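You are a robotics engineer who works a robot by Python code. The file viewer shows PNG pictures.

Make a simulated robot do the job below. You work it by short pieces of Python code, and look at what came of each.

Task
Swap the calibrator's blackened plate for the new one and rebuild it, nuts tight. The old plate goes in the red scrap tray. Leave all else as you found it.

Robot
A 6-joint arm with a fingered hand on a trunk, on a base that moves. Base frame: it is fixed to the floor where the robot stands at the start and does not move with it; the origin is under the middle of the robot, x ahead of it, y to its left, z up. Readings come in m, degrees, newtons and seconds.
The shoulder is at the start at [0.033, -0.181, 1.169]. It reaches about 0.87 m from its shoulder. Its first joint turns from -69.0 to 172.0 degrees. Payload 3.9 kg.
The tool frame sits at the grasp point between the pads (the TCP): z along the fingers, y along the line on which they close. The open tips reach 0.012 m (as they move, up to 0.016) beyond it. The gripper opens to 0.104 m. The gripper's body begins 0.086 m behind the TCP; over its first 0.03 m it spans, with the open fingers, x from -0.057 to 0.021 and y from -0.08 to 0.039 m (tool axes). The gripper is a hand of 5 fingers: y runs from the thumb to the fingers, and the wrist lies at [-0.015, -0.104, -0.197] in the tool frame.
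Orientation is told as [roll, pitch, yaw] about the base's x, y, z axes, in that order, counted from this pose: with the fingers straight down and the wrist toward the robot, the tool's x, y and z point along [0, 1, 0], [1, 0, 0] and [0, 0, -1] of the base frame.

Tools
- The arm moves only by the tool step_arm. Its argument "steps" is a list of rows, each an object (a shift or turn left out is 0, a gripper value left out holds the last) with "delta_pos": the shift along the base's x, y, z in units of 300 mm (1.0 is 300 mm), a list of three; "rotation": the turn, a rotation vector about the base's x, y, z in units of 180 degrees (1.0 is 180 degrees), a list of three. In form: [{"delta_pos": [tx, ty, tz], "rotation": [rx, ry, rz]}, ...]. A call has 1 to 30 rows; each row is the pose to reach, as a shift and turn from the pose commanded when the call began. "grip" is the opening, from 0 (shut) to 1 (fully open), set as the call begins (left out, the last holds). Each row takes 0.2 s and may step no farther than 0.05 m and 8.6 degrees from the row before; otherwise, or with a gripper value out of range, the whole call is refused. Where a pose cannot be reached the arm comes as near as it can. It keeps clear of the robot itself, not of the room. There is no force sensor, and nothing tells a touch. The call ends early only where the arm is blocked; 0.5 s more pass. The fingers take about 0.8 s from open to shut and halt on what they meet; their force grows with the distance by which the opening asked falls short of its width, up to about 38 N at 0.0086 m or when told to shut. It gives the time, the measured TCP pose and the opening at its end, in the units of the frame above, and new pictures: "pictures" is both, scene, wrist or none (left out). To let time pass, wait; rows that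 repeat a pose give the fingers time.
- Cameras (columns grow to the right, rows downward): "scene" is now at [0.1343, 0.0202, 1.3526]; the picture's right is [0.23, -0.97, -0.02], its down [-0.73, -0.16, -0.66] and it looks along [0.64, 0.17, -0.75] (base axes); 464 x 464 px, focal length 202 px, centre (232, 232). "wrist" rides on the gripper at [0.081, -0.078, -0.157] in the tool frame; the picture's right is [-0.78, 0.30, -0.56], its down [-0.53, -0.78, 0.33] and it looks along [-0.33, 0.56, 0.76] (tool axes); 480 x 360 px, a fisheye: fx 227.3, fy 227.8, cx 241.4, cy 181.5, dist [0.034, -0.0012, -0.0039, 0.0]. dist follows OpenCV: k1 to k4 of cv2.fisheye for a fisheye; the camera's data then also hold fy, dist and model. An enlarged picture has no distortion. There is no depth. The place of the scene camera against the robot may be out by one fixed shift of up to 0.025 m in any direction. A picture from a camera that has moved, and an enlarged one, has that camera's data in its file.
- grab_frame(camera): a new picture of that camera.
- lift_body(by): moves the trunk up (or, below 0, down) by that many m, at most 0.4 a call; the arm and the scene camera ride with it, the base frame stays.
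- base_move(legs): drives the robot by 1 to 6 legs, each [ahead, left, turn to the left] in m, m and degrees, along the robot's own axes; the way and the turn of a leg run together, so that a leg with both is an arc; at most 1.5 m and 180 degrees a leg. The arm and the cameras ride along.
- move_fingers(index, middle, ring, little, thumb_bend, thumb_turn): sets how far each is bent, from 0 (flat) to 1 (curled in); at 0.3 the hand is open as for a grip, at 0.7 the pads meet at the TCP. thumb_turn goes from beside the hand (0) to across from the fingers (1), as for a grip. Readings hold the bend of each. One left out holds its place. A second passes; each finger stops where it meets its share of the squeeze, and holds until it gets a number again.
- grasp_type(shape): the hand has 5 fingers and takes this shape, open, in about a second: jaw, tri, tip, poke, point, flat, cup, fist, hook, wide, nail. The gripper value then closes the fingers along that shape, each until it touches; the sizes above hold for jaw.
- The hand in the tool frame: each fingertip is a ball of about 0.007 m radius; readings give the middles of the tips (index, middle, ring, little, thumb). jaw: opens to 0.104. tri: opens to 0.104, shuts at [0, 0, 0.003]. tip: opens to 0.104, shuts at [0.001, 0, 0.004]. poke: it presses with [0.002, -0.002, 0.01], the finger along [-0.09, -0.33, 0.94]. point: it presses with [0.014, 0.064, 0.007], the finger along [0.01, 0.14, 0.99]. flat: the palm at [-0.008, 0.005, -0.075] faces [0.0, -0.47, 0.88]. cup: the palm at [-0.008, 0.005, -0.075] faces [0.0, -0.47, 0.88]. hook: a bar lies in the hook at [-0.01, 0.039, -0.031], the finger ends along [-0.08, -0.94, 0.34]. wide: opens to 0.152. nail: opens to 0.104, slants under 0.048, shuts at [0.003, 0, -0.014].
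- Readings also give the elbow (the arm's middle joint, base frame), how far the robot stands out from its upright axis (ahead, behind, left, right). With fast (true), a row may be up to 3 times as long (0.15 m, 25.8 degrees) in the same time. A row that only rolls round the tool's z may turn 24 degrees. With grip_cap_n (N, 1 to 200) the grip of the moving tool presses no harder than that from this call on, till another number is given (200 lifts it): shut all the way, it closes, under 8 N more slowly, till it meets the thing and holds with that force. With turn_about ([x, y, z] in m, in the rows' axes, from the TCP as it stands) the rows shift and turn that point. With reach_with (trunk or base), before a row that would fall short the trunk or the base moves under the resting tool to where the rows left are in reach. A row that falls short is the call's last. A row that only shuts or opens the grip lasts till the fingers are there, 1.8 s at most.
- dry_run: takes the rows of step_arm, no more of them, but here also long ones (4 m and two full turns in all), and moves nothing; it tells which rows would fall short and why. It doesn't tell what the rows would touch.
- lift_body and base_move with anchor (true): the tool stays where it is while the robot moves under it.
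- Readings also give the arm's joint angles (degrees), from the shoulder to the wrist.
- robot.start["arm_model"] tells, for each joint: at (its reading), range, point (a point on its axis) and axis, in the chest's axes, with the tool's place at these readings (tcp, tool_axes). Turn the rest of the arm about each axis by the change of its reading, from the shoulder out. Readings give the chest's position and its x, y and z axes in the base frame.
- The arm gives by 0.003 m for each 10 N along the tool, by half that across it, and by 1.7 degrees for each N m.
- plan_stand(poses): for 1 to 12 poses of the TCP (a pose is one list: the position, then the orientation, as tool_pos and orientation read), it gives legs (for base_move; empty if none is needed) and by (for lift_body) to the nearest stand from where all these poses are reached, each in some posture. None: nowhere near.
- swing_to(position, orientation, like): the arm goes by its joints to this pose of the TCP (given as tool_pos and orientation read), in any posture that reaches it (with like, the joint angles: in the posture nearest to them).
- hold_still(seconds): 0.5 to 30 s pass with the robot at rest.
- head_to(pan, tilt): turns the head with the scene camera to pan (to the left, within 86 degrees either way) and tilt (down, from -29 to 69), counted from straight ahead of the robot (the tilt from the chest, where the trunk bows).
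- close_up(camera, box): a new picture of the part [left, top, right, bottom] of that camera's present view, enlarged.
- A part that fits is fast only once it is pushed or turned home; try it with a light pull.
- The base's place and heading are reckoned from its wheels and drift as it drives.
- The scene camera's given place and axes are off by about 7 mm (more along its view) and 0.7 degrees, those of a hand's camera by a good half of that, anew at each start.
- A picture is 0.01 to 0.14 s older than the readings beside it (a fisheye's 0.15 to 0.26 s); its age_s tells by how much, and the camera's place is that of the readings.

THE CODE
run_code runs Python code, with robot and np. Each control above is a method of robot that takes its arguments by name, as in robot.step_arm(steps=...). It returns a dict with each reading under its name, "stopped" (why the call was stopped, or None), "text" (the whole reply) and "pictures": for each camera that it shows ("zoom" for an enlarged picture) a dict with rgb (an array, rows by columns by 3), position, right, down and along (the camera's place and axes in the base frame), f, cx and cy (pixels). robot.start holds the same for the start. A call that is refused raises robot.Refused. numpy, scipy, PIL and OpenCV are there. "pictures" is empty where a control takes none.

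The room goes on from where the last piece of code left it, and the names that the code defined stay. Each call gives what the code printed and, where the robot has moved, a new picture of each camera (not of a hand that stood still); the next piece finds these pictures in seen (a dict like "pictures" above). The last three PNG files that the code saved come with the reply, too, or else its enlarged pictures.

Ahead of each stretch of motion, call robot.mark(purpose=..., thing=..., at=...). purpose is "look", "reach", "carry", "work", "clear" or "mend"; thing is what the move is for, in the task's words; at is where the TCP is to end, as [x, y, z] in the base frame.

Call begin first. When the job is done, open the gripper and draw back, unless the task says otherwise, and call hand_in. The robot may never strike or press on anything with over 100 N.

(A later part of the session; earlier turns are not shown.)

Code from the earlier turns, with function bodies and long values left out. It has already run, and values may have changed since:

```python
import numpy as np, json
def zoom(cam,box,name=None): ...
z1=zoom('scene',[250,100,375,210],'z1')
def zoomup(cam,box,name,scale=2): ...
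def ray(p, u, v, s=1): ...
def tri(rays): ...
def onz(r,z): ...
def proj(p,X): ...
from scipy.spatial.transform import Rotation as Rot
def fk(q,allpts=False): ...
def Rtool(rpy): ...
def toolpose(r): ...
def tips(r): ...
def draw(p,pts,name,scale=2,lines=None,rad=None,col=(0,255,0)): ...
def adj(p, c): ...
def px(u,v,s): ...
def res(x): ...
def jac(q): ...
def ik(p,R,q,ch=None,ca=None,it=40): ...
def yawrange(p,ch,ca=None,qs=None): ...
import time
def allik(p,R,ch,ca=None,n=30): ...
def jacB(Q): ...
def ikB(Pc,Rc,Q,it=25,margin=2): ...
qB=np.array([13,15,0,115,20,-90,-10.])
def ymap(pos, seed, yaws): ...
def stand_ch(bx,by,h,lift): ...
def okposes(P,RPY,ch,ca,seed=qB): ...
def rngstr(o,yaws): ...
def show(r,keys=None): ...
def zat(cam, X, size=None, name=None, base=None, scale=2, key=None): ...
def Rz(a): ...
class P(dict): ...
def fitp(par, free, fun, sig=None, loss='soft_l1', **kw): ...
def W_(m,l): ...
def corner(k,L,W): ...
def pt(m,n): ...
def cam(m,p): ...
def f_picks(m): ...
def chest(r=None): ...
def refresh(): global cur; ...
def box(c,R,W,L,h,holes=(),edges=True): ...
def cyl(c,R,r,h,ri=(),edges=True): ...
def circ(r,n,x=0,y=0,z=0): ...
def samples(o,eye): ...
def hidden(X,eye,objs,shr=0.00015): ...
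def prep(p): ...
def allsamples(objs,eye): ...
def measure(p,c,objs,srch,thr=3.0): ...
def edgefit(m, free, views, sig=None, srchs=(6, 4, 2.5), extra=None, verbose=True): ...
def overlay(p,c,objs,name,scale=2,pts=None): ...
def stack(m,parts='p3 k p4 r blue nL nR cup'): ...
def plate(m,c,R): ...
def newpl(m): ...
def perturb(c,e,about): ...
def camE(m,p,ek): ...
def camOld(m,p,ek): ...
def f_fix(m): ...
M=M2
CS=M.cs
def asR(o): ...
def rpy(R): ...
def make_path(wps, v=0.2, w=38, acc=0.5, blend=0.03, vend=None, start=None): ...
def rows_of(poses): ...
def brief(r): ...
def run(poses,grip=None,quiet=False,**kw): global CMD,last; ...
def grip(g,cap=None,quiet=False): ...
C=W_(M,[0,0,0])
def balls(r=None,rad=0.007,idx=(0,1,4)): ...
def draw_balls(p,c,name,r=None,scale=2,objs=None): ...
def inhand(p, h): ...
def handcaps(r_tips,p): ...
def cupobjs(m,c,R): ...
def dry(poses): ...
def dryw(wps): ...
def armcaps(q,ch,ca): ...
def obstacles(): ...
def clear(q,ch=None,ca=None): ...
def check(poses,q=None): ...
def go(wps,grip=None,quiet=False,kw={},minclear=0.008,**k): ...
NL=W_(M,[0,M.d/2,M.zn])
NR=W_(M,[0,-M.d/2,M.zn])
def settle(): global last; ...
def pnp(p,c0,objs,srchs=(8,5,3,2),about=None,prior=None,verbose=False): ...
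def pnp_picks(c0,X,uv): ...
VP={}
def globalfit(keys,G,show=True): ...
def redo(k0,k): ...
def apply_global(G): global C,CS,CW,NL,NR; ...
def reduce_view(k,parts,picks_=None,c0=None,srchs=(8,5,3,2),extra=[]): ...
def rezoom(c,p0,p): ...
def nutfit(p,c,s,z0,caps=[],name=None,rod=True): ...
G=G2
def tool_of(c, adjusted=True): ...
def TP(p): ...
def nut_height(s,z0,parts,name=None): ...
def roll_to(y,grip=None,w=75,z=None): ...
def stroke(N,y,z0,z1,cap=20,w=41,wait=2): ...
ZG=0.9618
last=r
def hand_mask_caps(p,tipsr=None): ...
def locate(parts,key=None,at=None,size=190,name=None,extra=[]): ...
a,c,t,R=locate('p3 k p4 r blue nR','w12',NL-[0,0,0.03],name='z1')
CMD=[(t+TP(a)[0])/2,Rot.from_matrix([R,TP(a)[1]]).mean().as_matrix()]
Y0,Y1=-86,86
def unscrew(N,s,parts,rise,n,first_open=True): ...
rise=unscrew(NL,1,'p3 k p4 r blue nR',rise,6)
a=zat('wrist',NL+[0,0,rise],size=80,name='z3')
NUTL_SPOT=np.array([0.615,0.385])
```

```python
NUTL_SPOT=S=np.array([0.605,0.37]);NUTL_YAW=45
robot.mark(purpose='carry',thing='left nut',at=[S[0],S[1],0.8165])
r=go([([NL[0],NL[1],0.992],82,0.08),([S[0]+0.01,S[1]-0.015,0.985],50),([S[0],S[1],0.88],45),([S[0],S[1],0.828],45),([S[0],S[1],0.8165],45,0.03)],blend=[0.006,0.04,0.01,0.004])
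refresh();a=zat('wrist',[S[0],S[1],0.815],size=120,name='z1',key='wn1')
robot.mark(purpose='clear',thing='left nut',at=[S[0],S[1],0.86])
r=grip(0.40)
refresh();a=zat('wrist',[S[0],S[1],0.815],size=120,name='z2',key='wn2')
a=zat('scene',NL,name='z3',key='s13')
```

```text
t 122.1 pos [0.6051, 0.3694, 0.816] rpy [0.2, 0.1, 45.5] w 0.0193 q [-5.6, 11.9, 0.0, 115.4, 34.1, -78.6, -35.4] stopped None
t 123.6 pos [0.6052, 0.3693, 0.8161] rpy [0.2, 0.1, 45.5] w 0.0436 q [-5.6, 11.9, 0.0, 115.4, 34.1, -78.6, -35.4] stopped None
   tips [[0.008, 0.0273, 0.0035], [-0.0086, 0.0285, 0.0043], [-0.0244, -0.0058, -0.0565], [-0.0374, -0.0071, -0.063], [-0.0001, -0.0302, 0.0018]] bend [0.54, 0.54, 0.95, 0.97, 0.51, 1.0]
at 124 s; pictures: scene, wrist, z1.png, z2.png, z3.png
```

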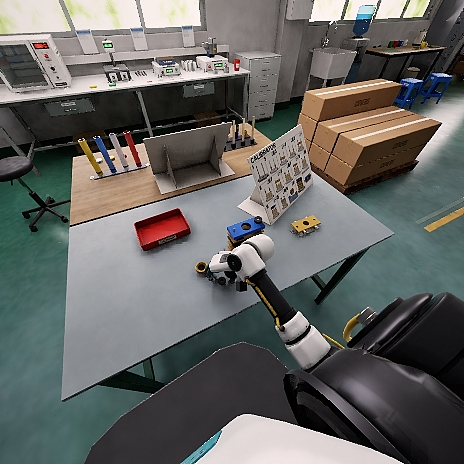

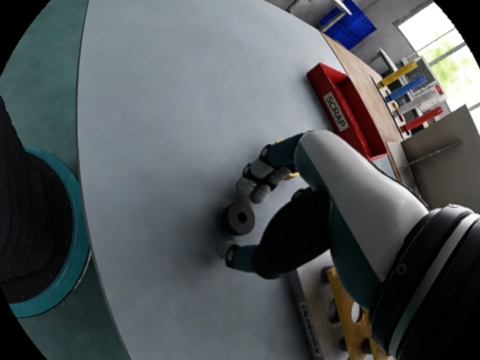

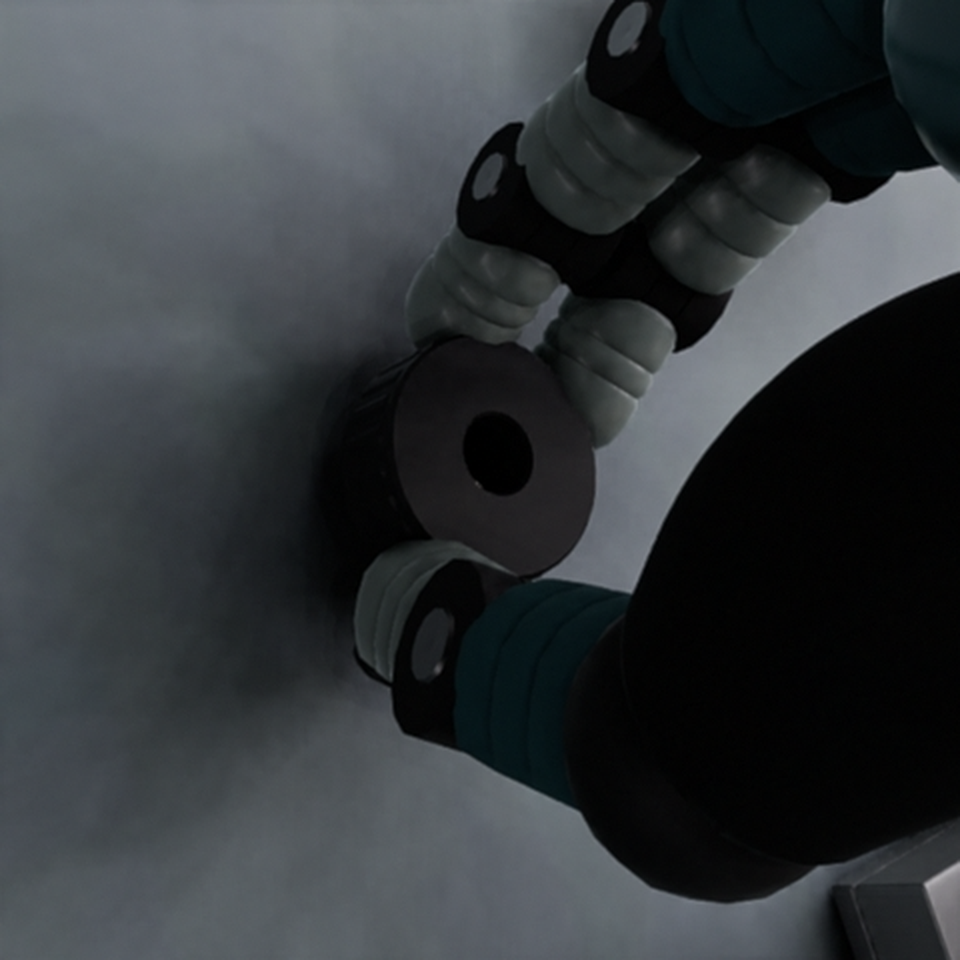

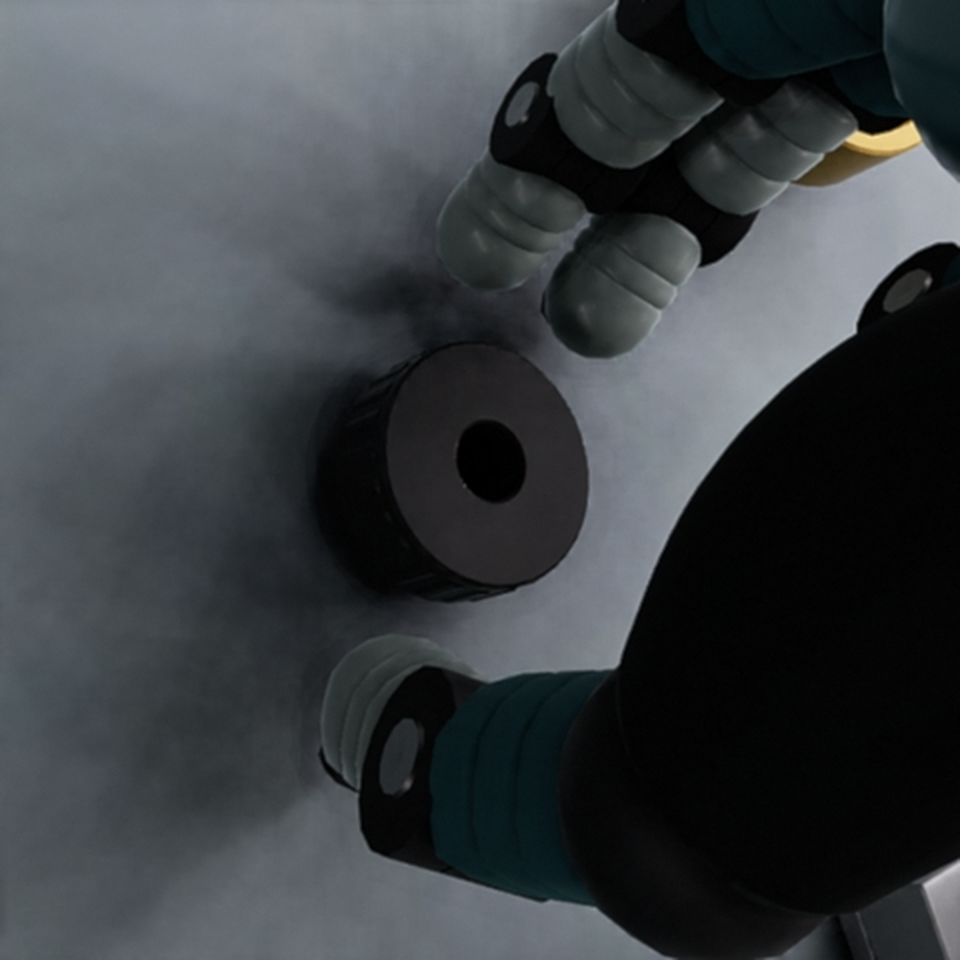

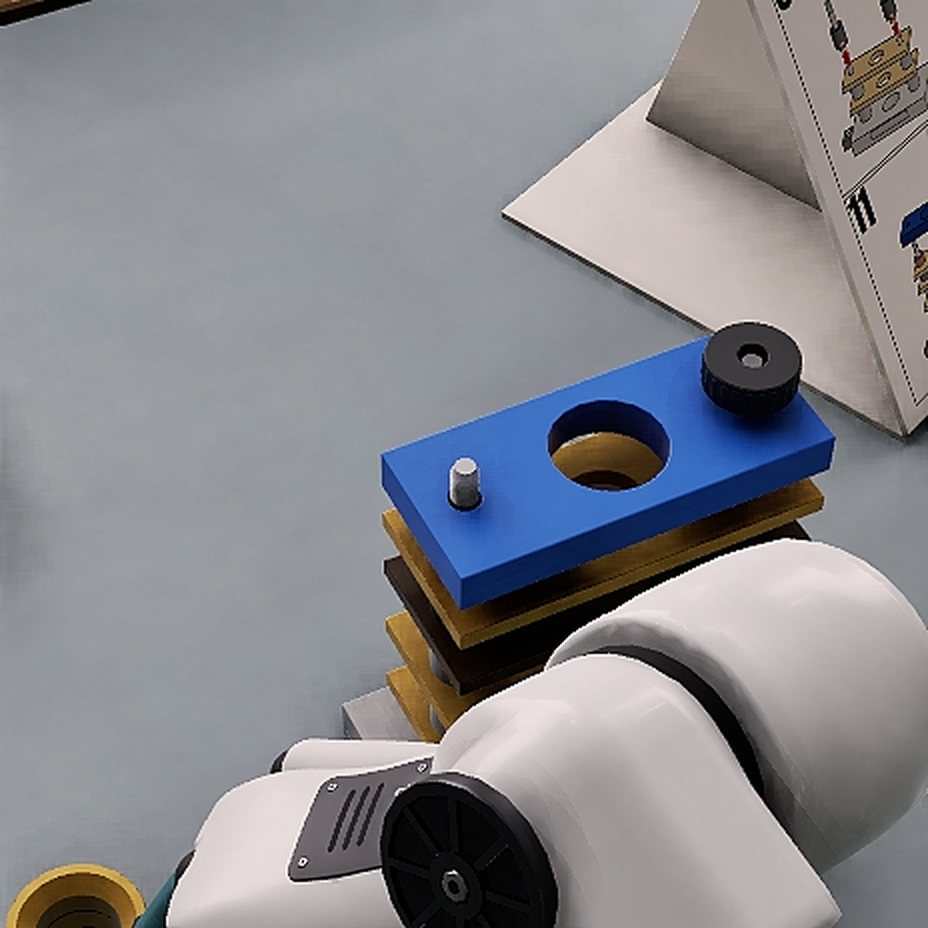

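```python
ZT=0.801
Y0,Y1=-82,88
robot.mark(purpose='reach',thing='right nut',at=[NR[0],NR[1],0.9615])
w=[([S[0],S[1],0.90],45),([0.63,0.335,0.995],30),([NR[0],NR[1]+0.005,0.995],-45),([NR[0],NR[1],0.98],Y0),([NR[0],NR[1],0.9612],Y0,0.06)]
ps=make_path(w,blend=[0.04,0.05,0.01,0.003],w=41);print(check(ps))
st=make_path([(NR-[0,0,0.002],Y1)],w=41,start=ps[-1]);print(check(ps+st),dry(ps[::3]+st[::2]+st[-1:]))
r=go(w,blend=[0.04,0.05,0.01,0.003],w=41)
r=grip(0,cap=30)
refresh()
a,c,t,R=locate('p3 k p4 r blue nR','w13',NR-[0,0,0.03],name='z1')
a=zat('scene',NR,key='s14');draw_balls(a,cam(M,a),'z2')
```

```text
{'margin': 1.7, 'maxstep': 9.4, 'n': 22, 'q': [22.0, 11.0, 0.0, 97.0, -29.0, -111.0, 69.0], 'stack': (0.03, 'palm'), 'table': (0.071, 'palm'), 'card': (0.095, 'palm')}
{'margin': 1.7, 'maxstep': 10.8, 'n': 45, 'q': [29.0, 42.0, 0.0, 83.0, 80.0, -109.0, -75.0], 'stack': (0.03, 'palm'), 'table': (0.071, 'palm'), 'card': (0.047, 'flange')} every row is in reach
t 129.0 pos [0.6789, 0.1859, 0.961] rpy [0.2, 0.1, -81.9] w 0.0436 q [22.4, 10.5, 0.0, 98.2, -29.0, -111.5, 68.7] stopped None
t 130.6 pos [0.6788, 0.1861, 0.9606] rpy [0.1, 0.1, -81.9] w 0.0218 q [22.3, 10.5, 0.0, 98.2, -29.0, -111.4, 68.7] stopped None
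   tips [[0.0075, 0.0155, 0.0031], [-0.0092, 0.0139, 0.0029], [-0.0251, -0.0073, -0.0579], [-0.0356, -0.0074, -0.0641], [0.0005, -0.0188, 0.0015]] bend [0.64, 0.65, 0.97, 0.98, 0.61, 1.0]
pnp n 378 med 0.54 shift mm [-0.74 -0.73  0.55] deg [-0.02  0.01 -0.23]
tool by stack [0.6774 0.1848 0.9615] [  0.02   0.11 -82.18] | by camera reading [0.6783 0.1855 0.961 ] [  0.04   0.13 -81.96] | cmd [0.678  0.1869 0.9612] [  0.   0. -82.]
at 131 s; pictures: scene, wrist, z1.png, z2.png
```

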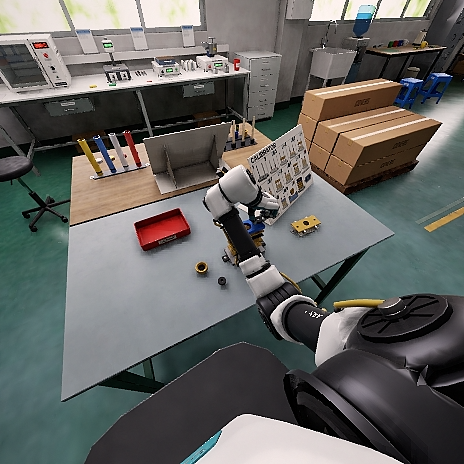

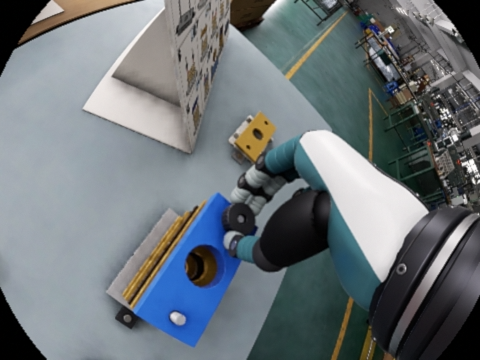

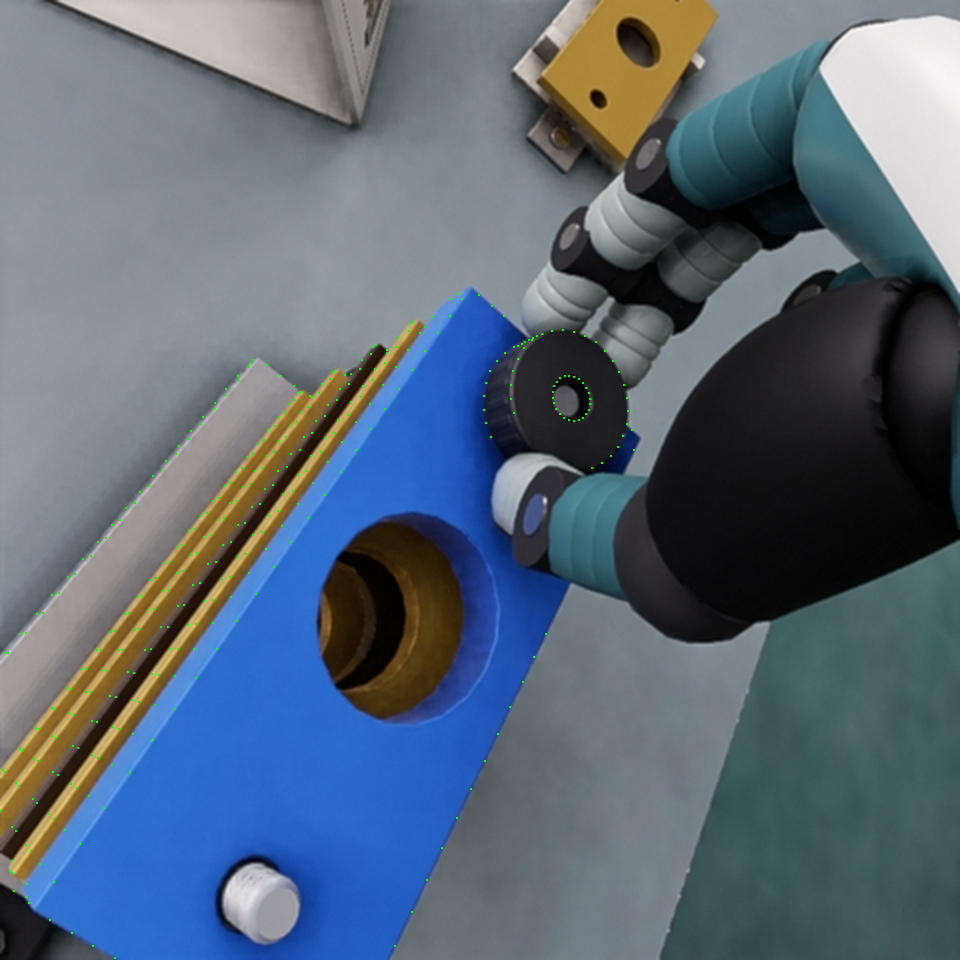

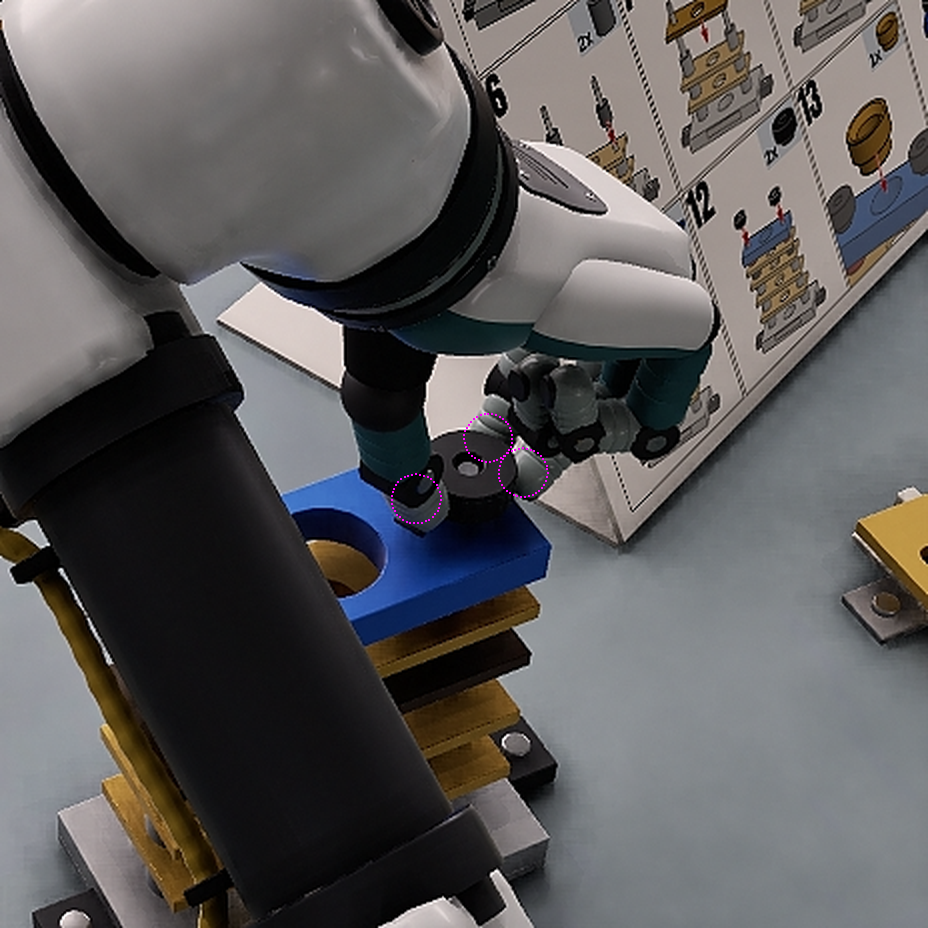

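```python
robot.mark(purpose='work',thing='right nut (unscrew)',at=[NR[0],NR[1],0.969])
r=go([([NR[0],NR[1],0.9628],Y1)],w=41)
rise=nut_height(-1,0.0006,'p3 k p4 r blue','z2');print('rise',rise)
assert 0.0002<rise<0.0012
rise=unscrew(NR,-1,'p3 k p4 r blue',rise,9)
a=zat('wrist',NR+[0,0,rise],size=80,name='z3')
```

```text
t 135.7 pos [0.684, 0.1872, 0.9619] rpy [-0.3, -0.5, 88.3] w 0.0154 q [29.1, 43.0, 0.0, 85.0, 80.9, -108.3, -74.0] stopped None
rise 0.0005504455995634927
t 145.0 pos [0.6808, 0.188, 0.963] w 0.0153 rise 1.54 (+0.99)
t 153.5 pos [0.6809, 0.1893, 0.9654] w 0.0158 rise 1.88 (+0.35)
t 162.3 pos [0.6804, 0.1864, 0.9651] w 0.0177 rise 2.39 (+0.50)
t 170.6 pos [0.6819, 0.1877, 0.9658] w 0.0168 rise 2.93 (+0.55)
t 179.3 pos [0.6813, 0.1879, 0.966] w 0.0184 rise 3.35 (+0.42)
t 187.9 pos [0.6804, 0.1866, 0.9669] w 0.0159 rise 3.89 (+0.54)
t 196.6 pos [0.6793, 0.1877, 0.9672] w 0.016 rise 4.40 (+0.51)
t 205.2 pos [0.6807, 0.1872, 0.9676] w 0.0162 rise 5.00 (+0.60)
t 213.6 pos [0.6794, 0.187, 0.9694] w 0.0167 rise 8.33 (+3.33)
at 214 s; pictures: scene, wrist, z2.png, z3.png
```

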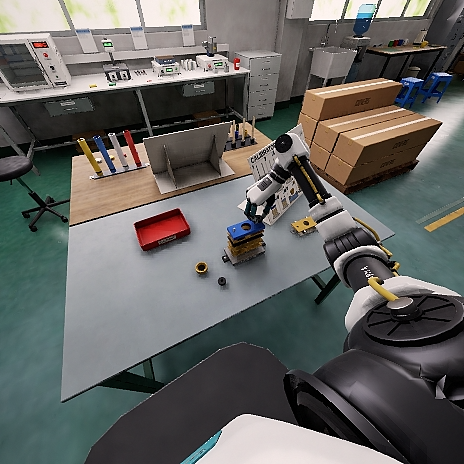

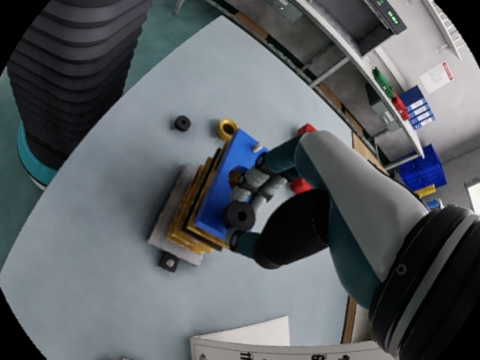

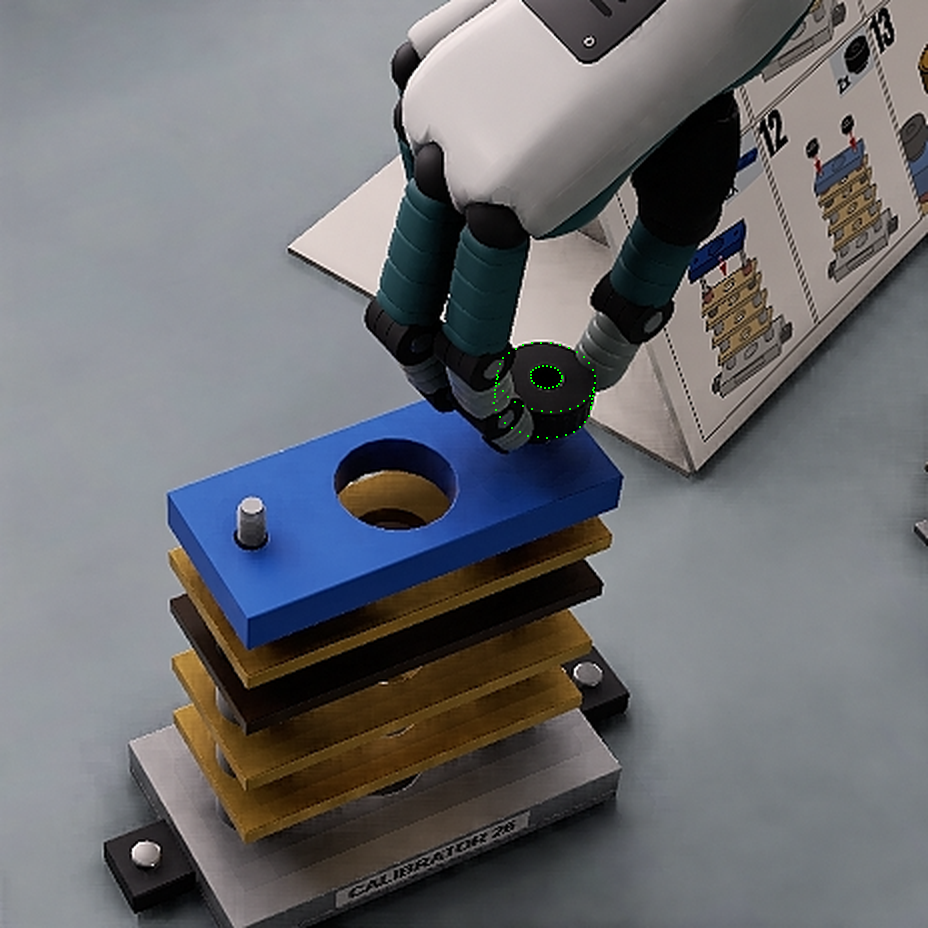

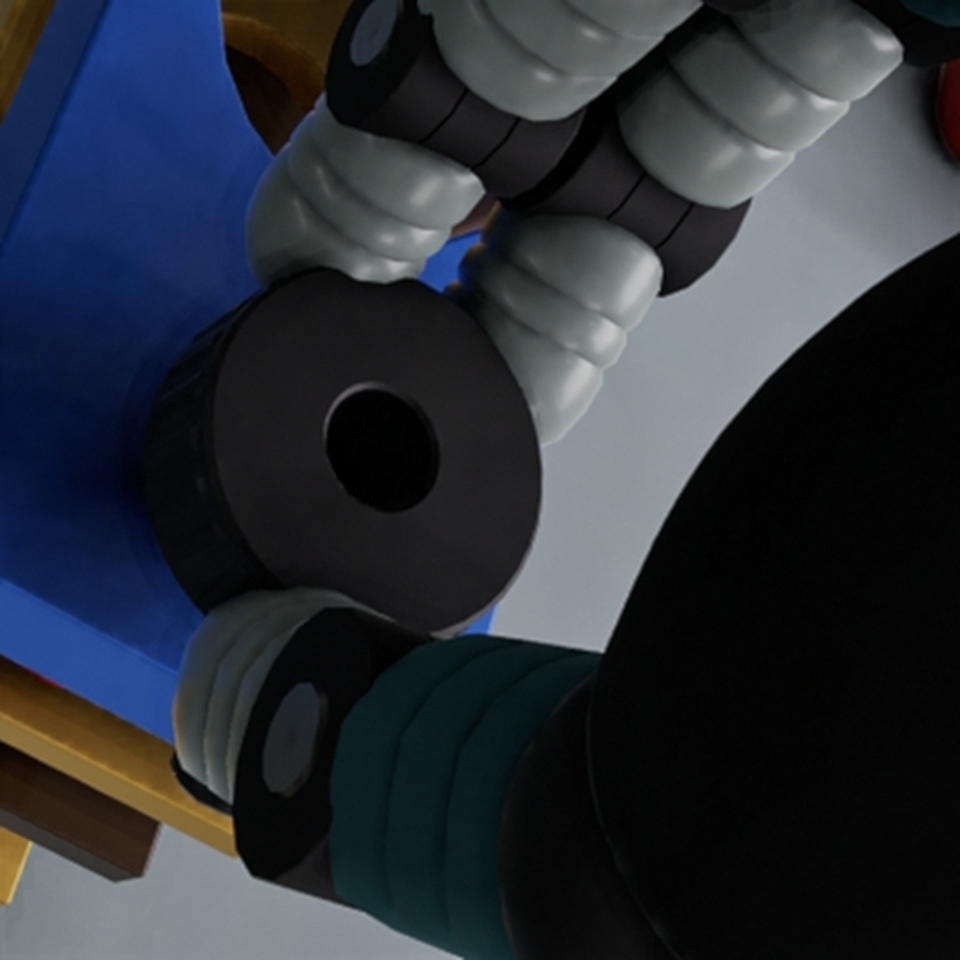

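```python
def spot_ok(x,y,yw,zlow=0.811):
    w=[([NR[0],NR[1],0.99],70),([C[0]-0.01,C[1]-0.03,0.995],yw),([(x*2+C[0])/3,y,0.98],yw),([x,y,0.88],yw),([x,y,zlow],yw)]
    ps=make_path(w,blend=[0.005,0.02,0.04,0.01],w=41)
    import io,contextlib
    with contextlib.redirect_stdout(io.StringIO()): c=check(ps)
    if not c: return 'ik'
    if c['maxstep']>25: return 'jmp'
    if 'every' not in dry(ps[::2]+ps[-1:]): return 'dry'
    return '%d'%(1000*min(c['stack'][0],c['card'][0]))
t=time.time()
for yw in (-3,20,45):
    print('yaw',yw,'   y:',[0.30,0.24,0.18,0.12,0.06,0.0,-0.06])
    for x in (0.68,0.60,0.57,0.54):
        print('  x',x,[spot_ok(x,y,yw) if (x<0.65 or y in(0.12,0.06)) else '-' for y in (0.30,0.24,0.18,0.12,0.06,0.0,-0.06)])
print(time.time()-t)
```

```text
yaw -3    y: [0.3, 0.24, 0.18, 0.12, 0.06, 0.0, -0.06]
  x 0.68 ['-', '-', '-', '20', 'ik', '-', '-']
  x 0.6 ['4', '1', 'ik', 'ik', 'ik', 'ik', 'ik']
  x 0.57 ['33', '30', 'ik', 'ik', 'ik', 'ik', 'ik']
  x 0.54 ['50', 'ik', 'ik', 'ik', 'ik', 'ik', 'ik']
yaw 20    y: [0.3, 0.24, 0.18, 0.12, 0.06, 0.0, -0.06]
  x 0.68 ['-', '-', '-', '22', 'ik', '-', '-']
  x 0.6 ['-2', '-5', 'ik', 'ik', 'ik', 'ik', 'ik']
  x 0.57 ['27', 'ik', 'ik', 'ik', 'ik', 'ik', 'ik']
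  x 0.54 ['50', 'ik', 'ik', 'ik', 'ik', 'ik', 'ik']
yaw 45    y: [0.3, 0.24, 0.18, 0.12, 0.06, 0.0, -0.06]
  x 0.68 ['-', '-', '-', '14', '15', '-', '-']
  x 0.6 ['-5', '-8', 'ik', 'ik', 'ik', '50', 'ik']
  x 0.57 ['24', 'ik', 'ik', 'ik', 'ik', 'ik', '50']
  x 0.54 ['47', 'ik', 'ik', 'ik', 'ik', 'ik', 'ik']
12.803863763809204
at 214 s; pictures: scene, wrist
```

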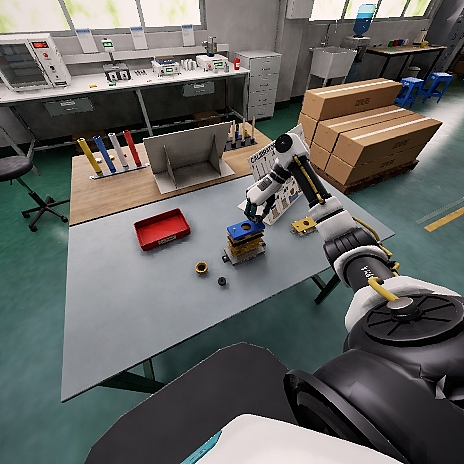

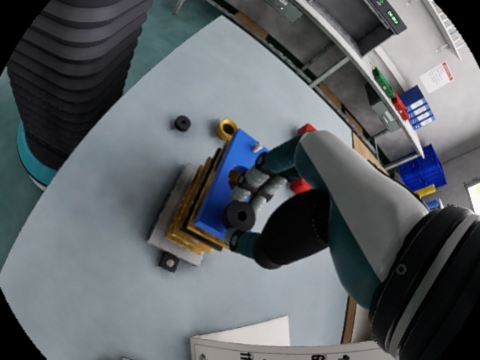

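```python
ch,ca=chest()
xs=np.arange(0.76,0.51,-0.03);ys=np.arange(0.42,-0.17,-0.03)
def wmap(z,yw,ch=ch,ca=ca):
    Pq=np.array([[x,y,z] for x in xs for y in ys]);Pc=(Pq-ch)@ca;Rc=np.tile(ca.T@Rtool([0,0,yw]),(len(Pq),1,1))
    best=np.zeros(len(Pq))
    for seed in (qB,np.array([-10,45,0,100,45,-50,0.]),np.array([15,50,0,60,65,-50,-30.])):
        Q,e=ikB(Pc,Rc,np.tile(seed,(len(Pq),1)),it=30,margin=3)
        J=jacB(Q)[2].copy();J[:,3:]*=0.2;sv=np.linalg.svd(J,compute_uv=False)[:,-1]
        best=np.maximum(best,np.where((e<1e-3)&(Q[:,5]<0)&(Q[:,1]<90)&(Q[:,1]>-9),sv,0))
    return best.reshape(len(xs),len(ys))
def hdr(): return ''.join('|' if abs(y-0.24)<0.01 else ('0' if abs(y)<0.01 else ' ') for y in ys)
for yw in (-30,-3,25,55):
    maps=[wmap(z,yw) for z in (0.812,0.86,0.92,0.99)]
    print('yaw',yw,' z 0.81, 0.86, 0.92, 0.99');print('     '+'   '.join([hdr()]*4))
    for i,x in enumerate(xs): print('%.2f '%x+'   '.join(''.join('.' if v==0 else str(min(9,int(v*100))) for v in m[i]) for m in maps))
```

```text
yaw -30  z 0.81, 0.86, 0.92, 0.99
           |       0              |       0              |       0              |       0     
0.76 ..99999999998764....   ...999999999987640..   ...999999999887654..   ...9999888877766543.
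0.73 ...999999999887640..   ...999999999987654..   ...9999988887776653.   ...98887776666555542
0.70 ...999999999887654..   ...9999999988876653.   ...99888777666665543   ...88776655444444443
0.67 ...9999999998876553.   ...99998888777666543   ...88877665554444443   ....76654432.....123
0.64 ...99999998887665542   ...88888776665555543   ....776654431...0233   ....655431.........0
0.61 ...88888888776655443   ....8877665443333333   ....765543.........1   ....55420...........
0.58 ....8888776655444433   ....77765432.....023   ....65542...........   ....5430............
0.55 ....8887765433222223   ....766543.........0   ....5542............   ....................
0.52 ....887765420...0112   ....66543...........   ....5430............   ....................
yaw -3  z 0.81, 0.86, 0.92, 0.99
           |       0              |       0              |       0              |       0     
0.76 .99999999887653.....   .999999999887653....   .9999999988876543...   ..9888877776665542..
0.73 .999999998876653....   .9999999998876643...   ..9988888777666542..   ..87777666555554431.
0.70 .9999999988766543...   ..9999888887766542..   ..88877766665555431.   ..77665554333233333.
0.67 ..9999998877665542..   ..88888777766555431.   ..77766655433333433.   ..66554430......0232
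0.64 ..99888888766554430.   ..88777766554444443.   ..76655432......1332   ..554431..........12
0.61 ..88888877655444442.   ..777666543211123332   ..665443..........22   ...4320.............
0.58 ..888777665433223330   ..77665431.......232   ...5442............1   ....................
0.55 ..877776543211111332   ...66543..........12   ...442..............   ....................
0.52 ...77665420.....0133   ...65430...........2   .....1..............   ....................
yaw 25  z 0.81, 0.86, 0.92, 0.99
           |       0              |       0              |       0              |       0     
0.76 9999999877643.......   99999999876643......   999999988776542.....   8888887777665531....
0.73 99999998876643......   999999998876543.....   8888888877665542....   77777766665555431...
0.70 999999888776542.....   9988888887766542....   88777777666555431...   76666655444444433...
0.67 9999888877666542....   88888777776655431...   777666655444444430..   .555544320...12332..
0.64 88888887766655430...   87777766655554443...   .666554431..022332..   .544431.........221.
0.61 88887777665555442...   .76666654333333332..   .555442........1221.   .4332............12.
0.58 .77777665443344431..   .66655431.....1232..   .54432...........22.   ..................11
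0.55 .77766654321123332..   .655542.........221.   .4..2.............10   ...................1
0.52 .666665420....12330.   .55443...........22.   ...................1   ....................
yaw 55  z 0.81, 0.86, 0.92, 0.99
           |       0              |       0              |       0              |       0     
0.76 9998876542..........   99999876643.........   999998876543........   9999887766542.......
0.73 999998776530........   9999998776530.......   99998887765430......   88888777665542......
0.70 9999998776530.......   99999887765530......   88888777665543......   777776665555442.....
0.67 99999988766530......   88888887766543......   777777666555443.....   6666655444444432....
0.64 88888888766543......   777777766655543.....   6666655544444432....   .5554432222223331...
0.61 888877777665542.....   7776666555444432....   55555433222233331...   .44431........222...
0.58 7777776665555431....   66665554333333330...   554432.......1222...   .332...........121..
0.55 7766665554444443....   55555431....22332...   44431..........121..   .................1..
0.52 66666544322333331...   555432........2220..   ...1............12..   ..................1.
at 214 s; pictures: none, as the robot has not moved
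```

```python
import io,contextlib
def test(w,**k):
    ps=make_path(w,**k)
    with contextlib.redirect_stdout(io.StringIO()): c=check(ps)
    return (dry(ps)[:70],c)
top=[([NR[0],NR[1],0.99],70),([C[0],C[1],0.995],20)]
for n,w in {'nutR':[([NR[0],NR[1],0.992],80),([0.70,0.11,0.985],30),([0.69,0.09,0.88],22),([0.69,0.09,0.815],22)],
 'blue':top+[([0.62,0.27,0.99],-3),([0.565,0.275,0.89],-3),([0.565,0.275,0.812],-3)],
 'redL':top+[([0.62,0.31,0.98],10),([0.567,0.321,0.88],10),([0.567,0.321,0.826],10)],
 'redL-3':top+[([0.62,0.31,0.98],-3),([0.567,0.321,0.88],-3),([0.567,0.321,0.826],-3)],
 'redR':top+[([0.62,0.24,0.98],-3),([0.563,0.229,0.88],-3),([0.563,0.229,0.826],-3)],
 'blk1':top+[([0.73,0.40,0.99],30),([0.75,0.44,0.88],35),([0.75,0.44,0.813],35)],
 'blk2':top+[([0.66,0.40,0.99],35),([0.635,0.44,0.88],55),([0.635,0.44,0.813],55)],
 'blk3':top+[([0.62,0.37,0.98],35),([0.55,0.385,0.88],50),([0.55,0.385,0.813],50)],
 'blk4':top+[([0.70,0.12,0.985],25),([0.67,0.06,0.90],25),([0.64,0.05,0.85],25),([0.64,0.05,0.813],25)],
 'blk5':top+[([0.70,0.12,0.985],25),([0.66,0.09,0.90],25),([0.62,0.10,0.85],25),([0.62,0.10,0.813],25)],
 'new':top+[([0.715,0.10,0.99],-3),([0.70,-0.03,0.94],-3),([0.665,-0.057,0.87],-3),([0.665,-0.057,0.822],-3)]}.items():
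    print(n,test(w,blend=0.02,w=41))
```

```text
Traceback (most recent call last):
  File "code51", line 19, in <module>
    print(n,test(w,blend=0.02,w=41))
            ~~~~^^^^^^^^^^^^^^^^^^^
TypeError: test() got multiple values for argument 'w'
at 214 s; pictures: none, as the robot has not moved
```

```python
def test(wp,**k):
    ps=make_path(wp,**k)
    with contextlib.redirect_stdout(io.StringIO()): c=check(ps)
    return (dry(ps)[:70],c)
for n,w in {'nutR':[([NR[0],NR[1],0.992],80),([0.70,0.11,0.985],30),([0.69,0.09,0.88],22),([0.69,0.09,0.815],22)],
 'blue':top+[([0.62,0.27,0.99],-3),([0.565,0.275,0.89],-3),([0.565,0.275,0.812],-3)],
 'redL':top+[([0.62,0.31,0.98],10),([0.567,0.321,0.88],10),([0.567,0.321,0.826],10)],
 'redL-3':top+[([0.62,0.31,0.98],-3),([0.567,0.321,0.88],-3),([0.567,0.321,0.826],-3)],
 'redR':top+[([0.62,0.24,0.98],-3),([0.563,0.229,0.88],-3),([0.563,0.229,0.826],-3)],
 'blk1':top+[([0.73,0.40,0.99],30),([0.75,0.44,0.88],35),([0.75,0.44,0.813],35)],
 'blk2':top+[([0.66,0.40,0.99],35),([0.635,0.44,0.88],55),([0.635,0.44,0.813],55)],
 'blk3':top+[([0.62,0.37,0.98],35),([0.55,0.385,0.88],50),([0.55,0.385,0.813],50)],
 'blk4':top+[([0.70,0.12,0.985],25),([0.67,0.06,0.90],25),([0.64,0.05,0.85],25),([0.64,0.05,0.813],25)],
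 'blk5':top+[([0.70,0.12,0.985],25),([0.66,0.09,0.90],25),([0.62,0.10,0.85],25),([0.62,0.10,0.813],25)],
 'new':top+[([0.715,0.10,0.99],-3),([0.70,-0.03,0.94],-3),([0.665,-0.057,0.87],-3),([0.665,-0.057,0.822],-3)]}.items():
    print(n,test(w,blend=0.02,w=41))
```

```text
nutR ('every row is in reach', {'margin': 7.9, 'maxstep': 7.9, 'n': 14, 'q': [7.0, 45.0, 0.0, 79.0, 64.0, -56.0, -33.0], 'stack': (0.047, 'cam'), 'table': (0.058, 'palm'), 'card': (0.008, 'palm')})
blue ('every row is in reach', {'margin': 7.2, 'maxstep': 11.3, 'n': 18, 'q': [-22.0, 17.0, 0.0, 121.0, 6.0, -62.0, 17.0], 'stack': (0.035, 'palm'), 'table': (0.055, 'palm'), 'card': (0.052, 'flange')})
redL ('every row is in reach', {'margin': 7.6, 'maxstep': 13.0, 'n': 17, 'q': [-19.0, 12.0, 0.0, 125.0, 11.0, -67.0, -0.0], 'stack': (0.027, 'palm'), 'table': (0.069, 'palm'), 'card': (0.052, 'flange')})
redL-3 ('every row is in reach', {'margin': 8.2, 'maxstep': 16.1, 'n': 18, 'q': [-19.0, 4.0, 0.0, 124.0, -2.0, -68.0, 9.0], 'stack': (0.031, 'palm'), 'table': (0.069, 'palm'), 'card': (0.052, 'flange')})
redR ('every row is in reach', {'margin': 8.2, 'maxstep': 11.5, 'n': 18, 'q': [-27.0, 33.0, 0.0, 121.0, 13.0, -56.0, 28.0], 'stack': (0.03, 'palm'), 'table': (0.069, 'palm'), 'card': (0.052, 'flange')})
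blk1 ('every row is in reach', {'margin': 8.2, 'maxstep': 12.8, 'n': 20, 'q': [18.0, -4.0, 0.0, 86.0, 15.0, -72.0, -32.0], 'stack': (0.027, 'wrist'), 'table': (0.056, 'palm'), 'card': (0.052, 'flange')})
blk2 ('every row is in reach', {'margin': 8.3, 'maxstep': 11.8, 'n': 19, 'q': [3.0, -2.0, 0.0, 108.0, 27.0, -86.0, -48.0], 'stack': (0.04, 'wrist'), 'table': (0.056, 'palm'), 'card': (0.052, 'flange')})
blk3 ('every row is in reach', {'margin': 8.3, 'maxstep': 11.2, 'n': 19, 'q': [-15.0, 11.0, 0.0, 124.0, 35.0, -78.0, -39.0], 'stack': (0.05, 'palm'), 'table': (0.056, 'palm'), 'card': (0.052, 'flange')})
blk4 ('every row is in reach', {'margin': 8.3, 'maxstep': 11.1, 'n': 18, 'q': [-3.0, 55.0, 0.0, 79.0, 80.0, -50.0, -41.0], 'stack': (0.05, 'palm'), 'table': (0.056, 'palm'), 'card': (0.013, 'palm')})
blk5 ('every row is in reach', {'margin': 8.3, 'maxstep': 11.0, 'n': 18, 'q': [-14.0, 57.0, 0.0, 93.0, 73.0, -43.0, -28.0], 'stack': (0.044, 'palm'), 'table': (0.056, 'palm'), 'card': (0.022, 'palm')})
new ('every row is in reach', {'margin': 8.2, 'maxstep': 10.7, 'n': 21, 'q': [10.0, 53.0, 0.0, 61.0, 67.0, -46.0, -24.0], 'stack': (0.05, 'palm'), 'table': (0.065, 'palm'), 'card': (-0.003, 'palm')})
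at 214 s; pictures: scene, wrist
```

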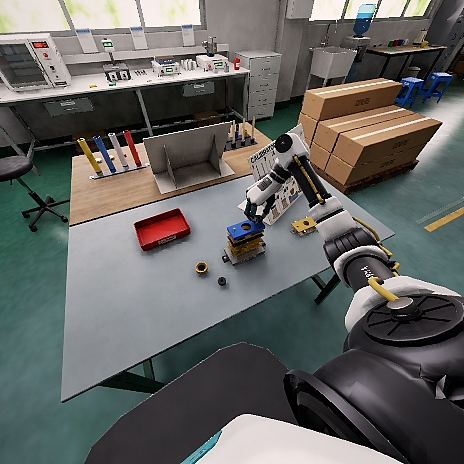

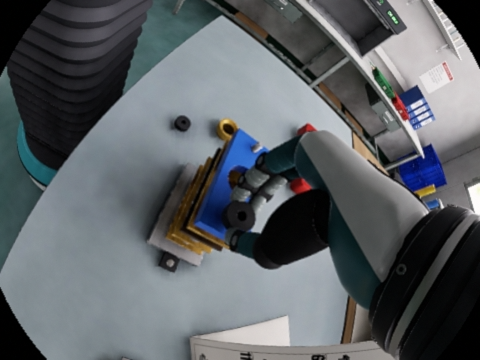

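```python
z1['cam']='scene';c0=camOld(M,z1,'e0s')
BL=onz(ray(c0,39,406),0.803);BR=onz(ray(c0,411,365),0.803);u=(BR-BL)/np.linalg.norm(BR-BL)
def on_plane(r,P0,n): o,d=r;return o+d*((P0-o)@n)/(d@n)
TL=on_plane(ray(c0,9,87),BL,u);TR=on_plane(ray(c0,450,51),BR,u);print(BL,BR,TL,TR)
v=(TL-BL+TR-BR)/2;Hc=np.linalg.norm(v);v/=Hc;nrm=np.cross(u,v);Rc=np.array([u,v,nrm]).T
CARD=((BL+BR)/2+v*Hc/2,Rc,np.array([np.linalg.norm(BR-BL)/2+0.005,Hc/2+0.005,0.008]))
_ob=obstacles
def obstacles():
    o=_ob();o['card']=CARD;return o
draw(adj(seen['scene'],CS),np.array([BL,BR,TL,TR]),'z1')
NUTR_SPOT=S=np.array([0.69,0.09]);NUTR_YAW=22
w=[([NR[0],NR[1],0.992],84,0.06),([0.70,0.11,0.985],30),([S[0],S[1],0.88],22),([S[0],S[1],0.828],22),([S[0],S[1],0.816],22,0.03)]
print(test(w,blend=[0.005,0.04,0.01,0.004],w=41))
robot.mark(purpose='carry',thing='right nut',at=[S[0],S[1],0.816])
r=go([([NR[0],NR[1],CMD[0][2]+0.005],Y1,0.02)]);print('rise',nut_height(-1,rise+0.0045,'p3 k p4 r blue','z2'))
```

```text
[0.7457 0.0577 0.803 ] [ 0.8929 -0.3356  0.803 ] [0.9521 0.135  1.0411] [ 1.033  -0.2831  1.0668]
('every row is in reach', {'margin': 7.2, 'maxstep': 9.0, 'n': 16, 'q': [7.0, 45.0, 0.0, 79.0, 64.0, -56.0, -33.0], 'stack': (0.048, 'cam'), 'table': (0.059, 'palm'), 'card': (0.039, 'palm')})
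t 214.5 pos [0.6785, 0.1867, 0.9757] rpy [0.0, -0.1, 88.0] w 0.0166 q [29.6, 43.7, 0.0, 86.0, 81.8, -109.4, -72.3] stopped None
rise 0.00921877440065036
at 215 s; pictures: scene, wrist, z1.png, z2.png
```

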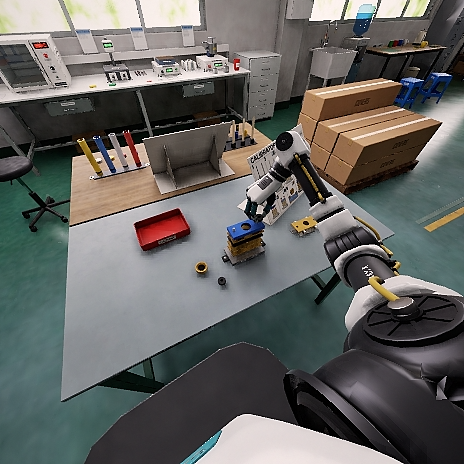

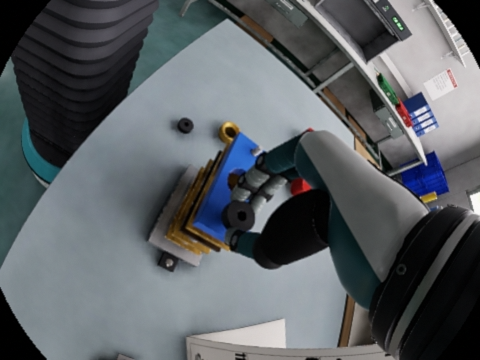

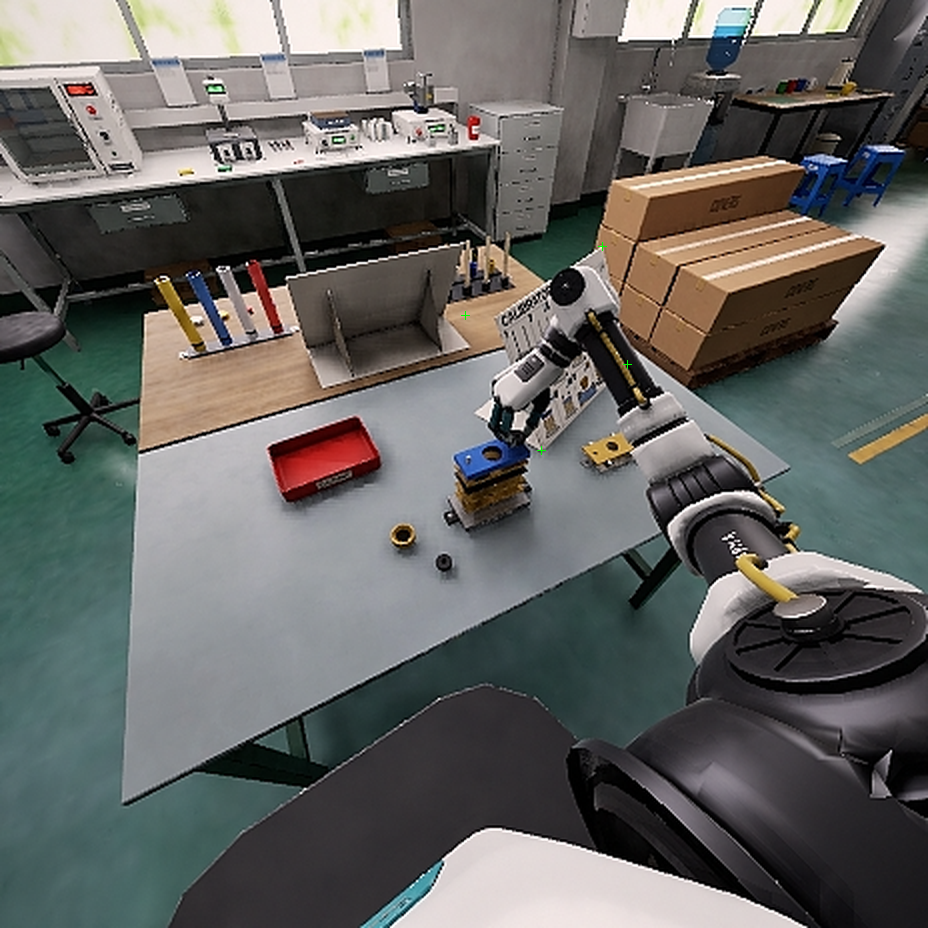

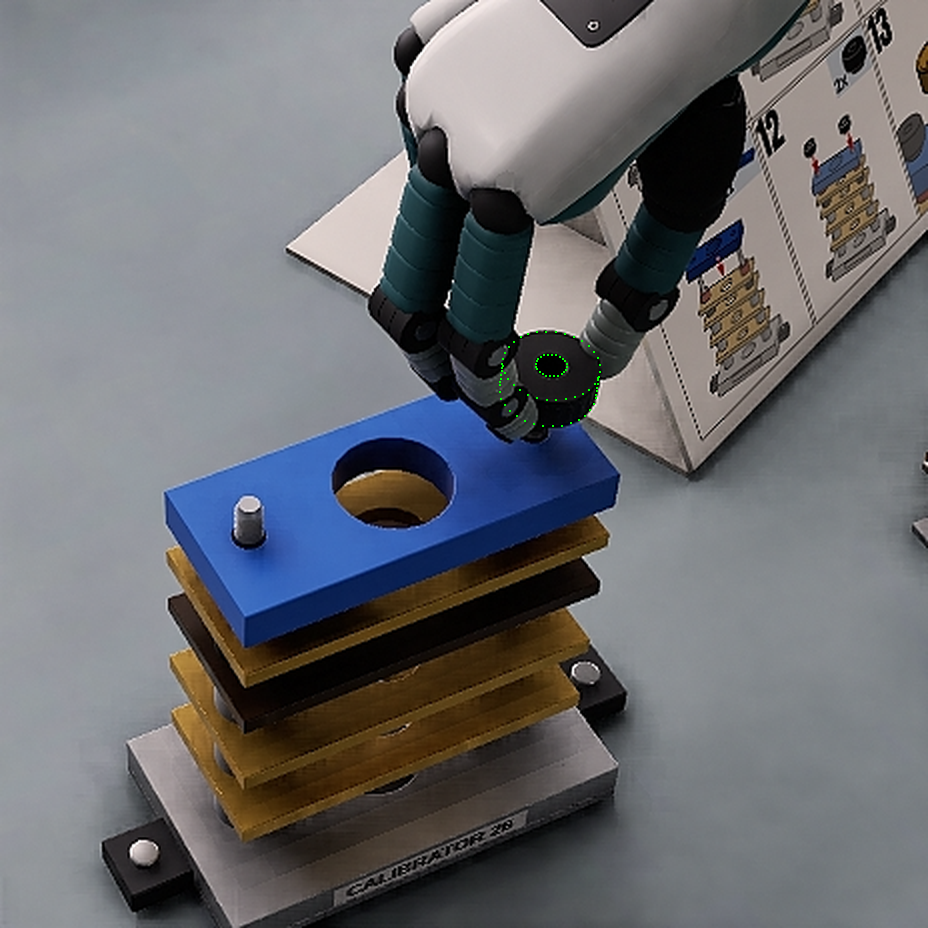

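```python
sc_=adj(seen['scene'],CS)
TL,e=tri([ray(c0,9,87),ray(sc_,497/2,312/2)]);TR,e2=tri([ray(c0,450,51),ray(sc_,603/2,245/2)]);print(TL,e,TR,e2)
v=(TL-BL);v-=u*(v@u);Hc=np.linalg.norm(v);v/=Hc;nrm=np.cross(u,v);Rc=np.array([u,v,nrm]).T;print(Hc,v)
CARD=((BL+BR)/2+v*Hc/2,Rc,np.array([np.linalg.norm(BR-BL)/2+0.008,Hc/2+0.008,0.012]))
print(test(w,blend=[0.005,0.04,0.01,0.004],w=41))
r=go(w,blend=[0.005,0.04,0.01,0.004],w=41)
refresh();a=zat('wrist',[S[0],S[1],0.815],size=120,name='z1',key='wn3')
robot.mark(purpose='clear',thing='right nut',at=[S[0],S[1],0.86])
r=grip(0.40)
refresh();a=zat('wrist',[S[0],S[1],0.815],size=120,name='z2',key='wn4')
a=zat('scene',C+[0,0,0.1],name='z3',key='s15')
```

```text
[0.8624 0.1197 1.0796] [0.0069, 0.0069] [ 1.0291 -0.2822  1.0696] [0.0017, 0.0017]
0.30610872474962175 [0.401  0.1501 0.9037]
('every row is in reach', {'margin': 6.8, 'maxstep': 8.4, 'n': 16, 'q': [8.0, 45.0, 0.0, 78.0, 64.0, -56.0, -33.0], 'stack': (0.048, 'cam'), 'table': (0.059, 'palm'), 'card': (0.022, 'palm')})
t 218.1 pos [0.6882, 0.0895, 0.8149] rpy [0.3, -0.1, 22.2] w 0.0176 q [6.8, 45.2, 0.0, 79.3, 63.9, -56.3, -32.7] stopped None
t 219.5 pos [0.6886, 0.09, 0.8154] rpy [0.3, -0.1, 22.2] w 0.0412 q [6.9, 45.2, 0.0, 79.4, 63.8, -56.3, -32.5] stopped None
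   tips [[0.0087, 0.0278, 0.0038], [-0.0078, 0.0277, 0.0033], [-0.025, -0.0066, -0.0555], [-0.037, -0.0069, -0.063], [-0.0003, -0.0293, 0.0036]] bend [0.54, 0.54, 0.96, 0.97, 0.54, 1.0]
at 220 s; pictures: scene, wrist, z1.png, z2.png, z3.png
```

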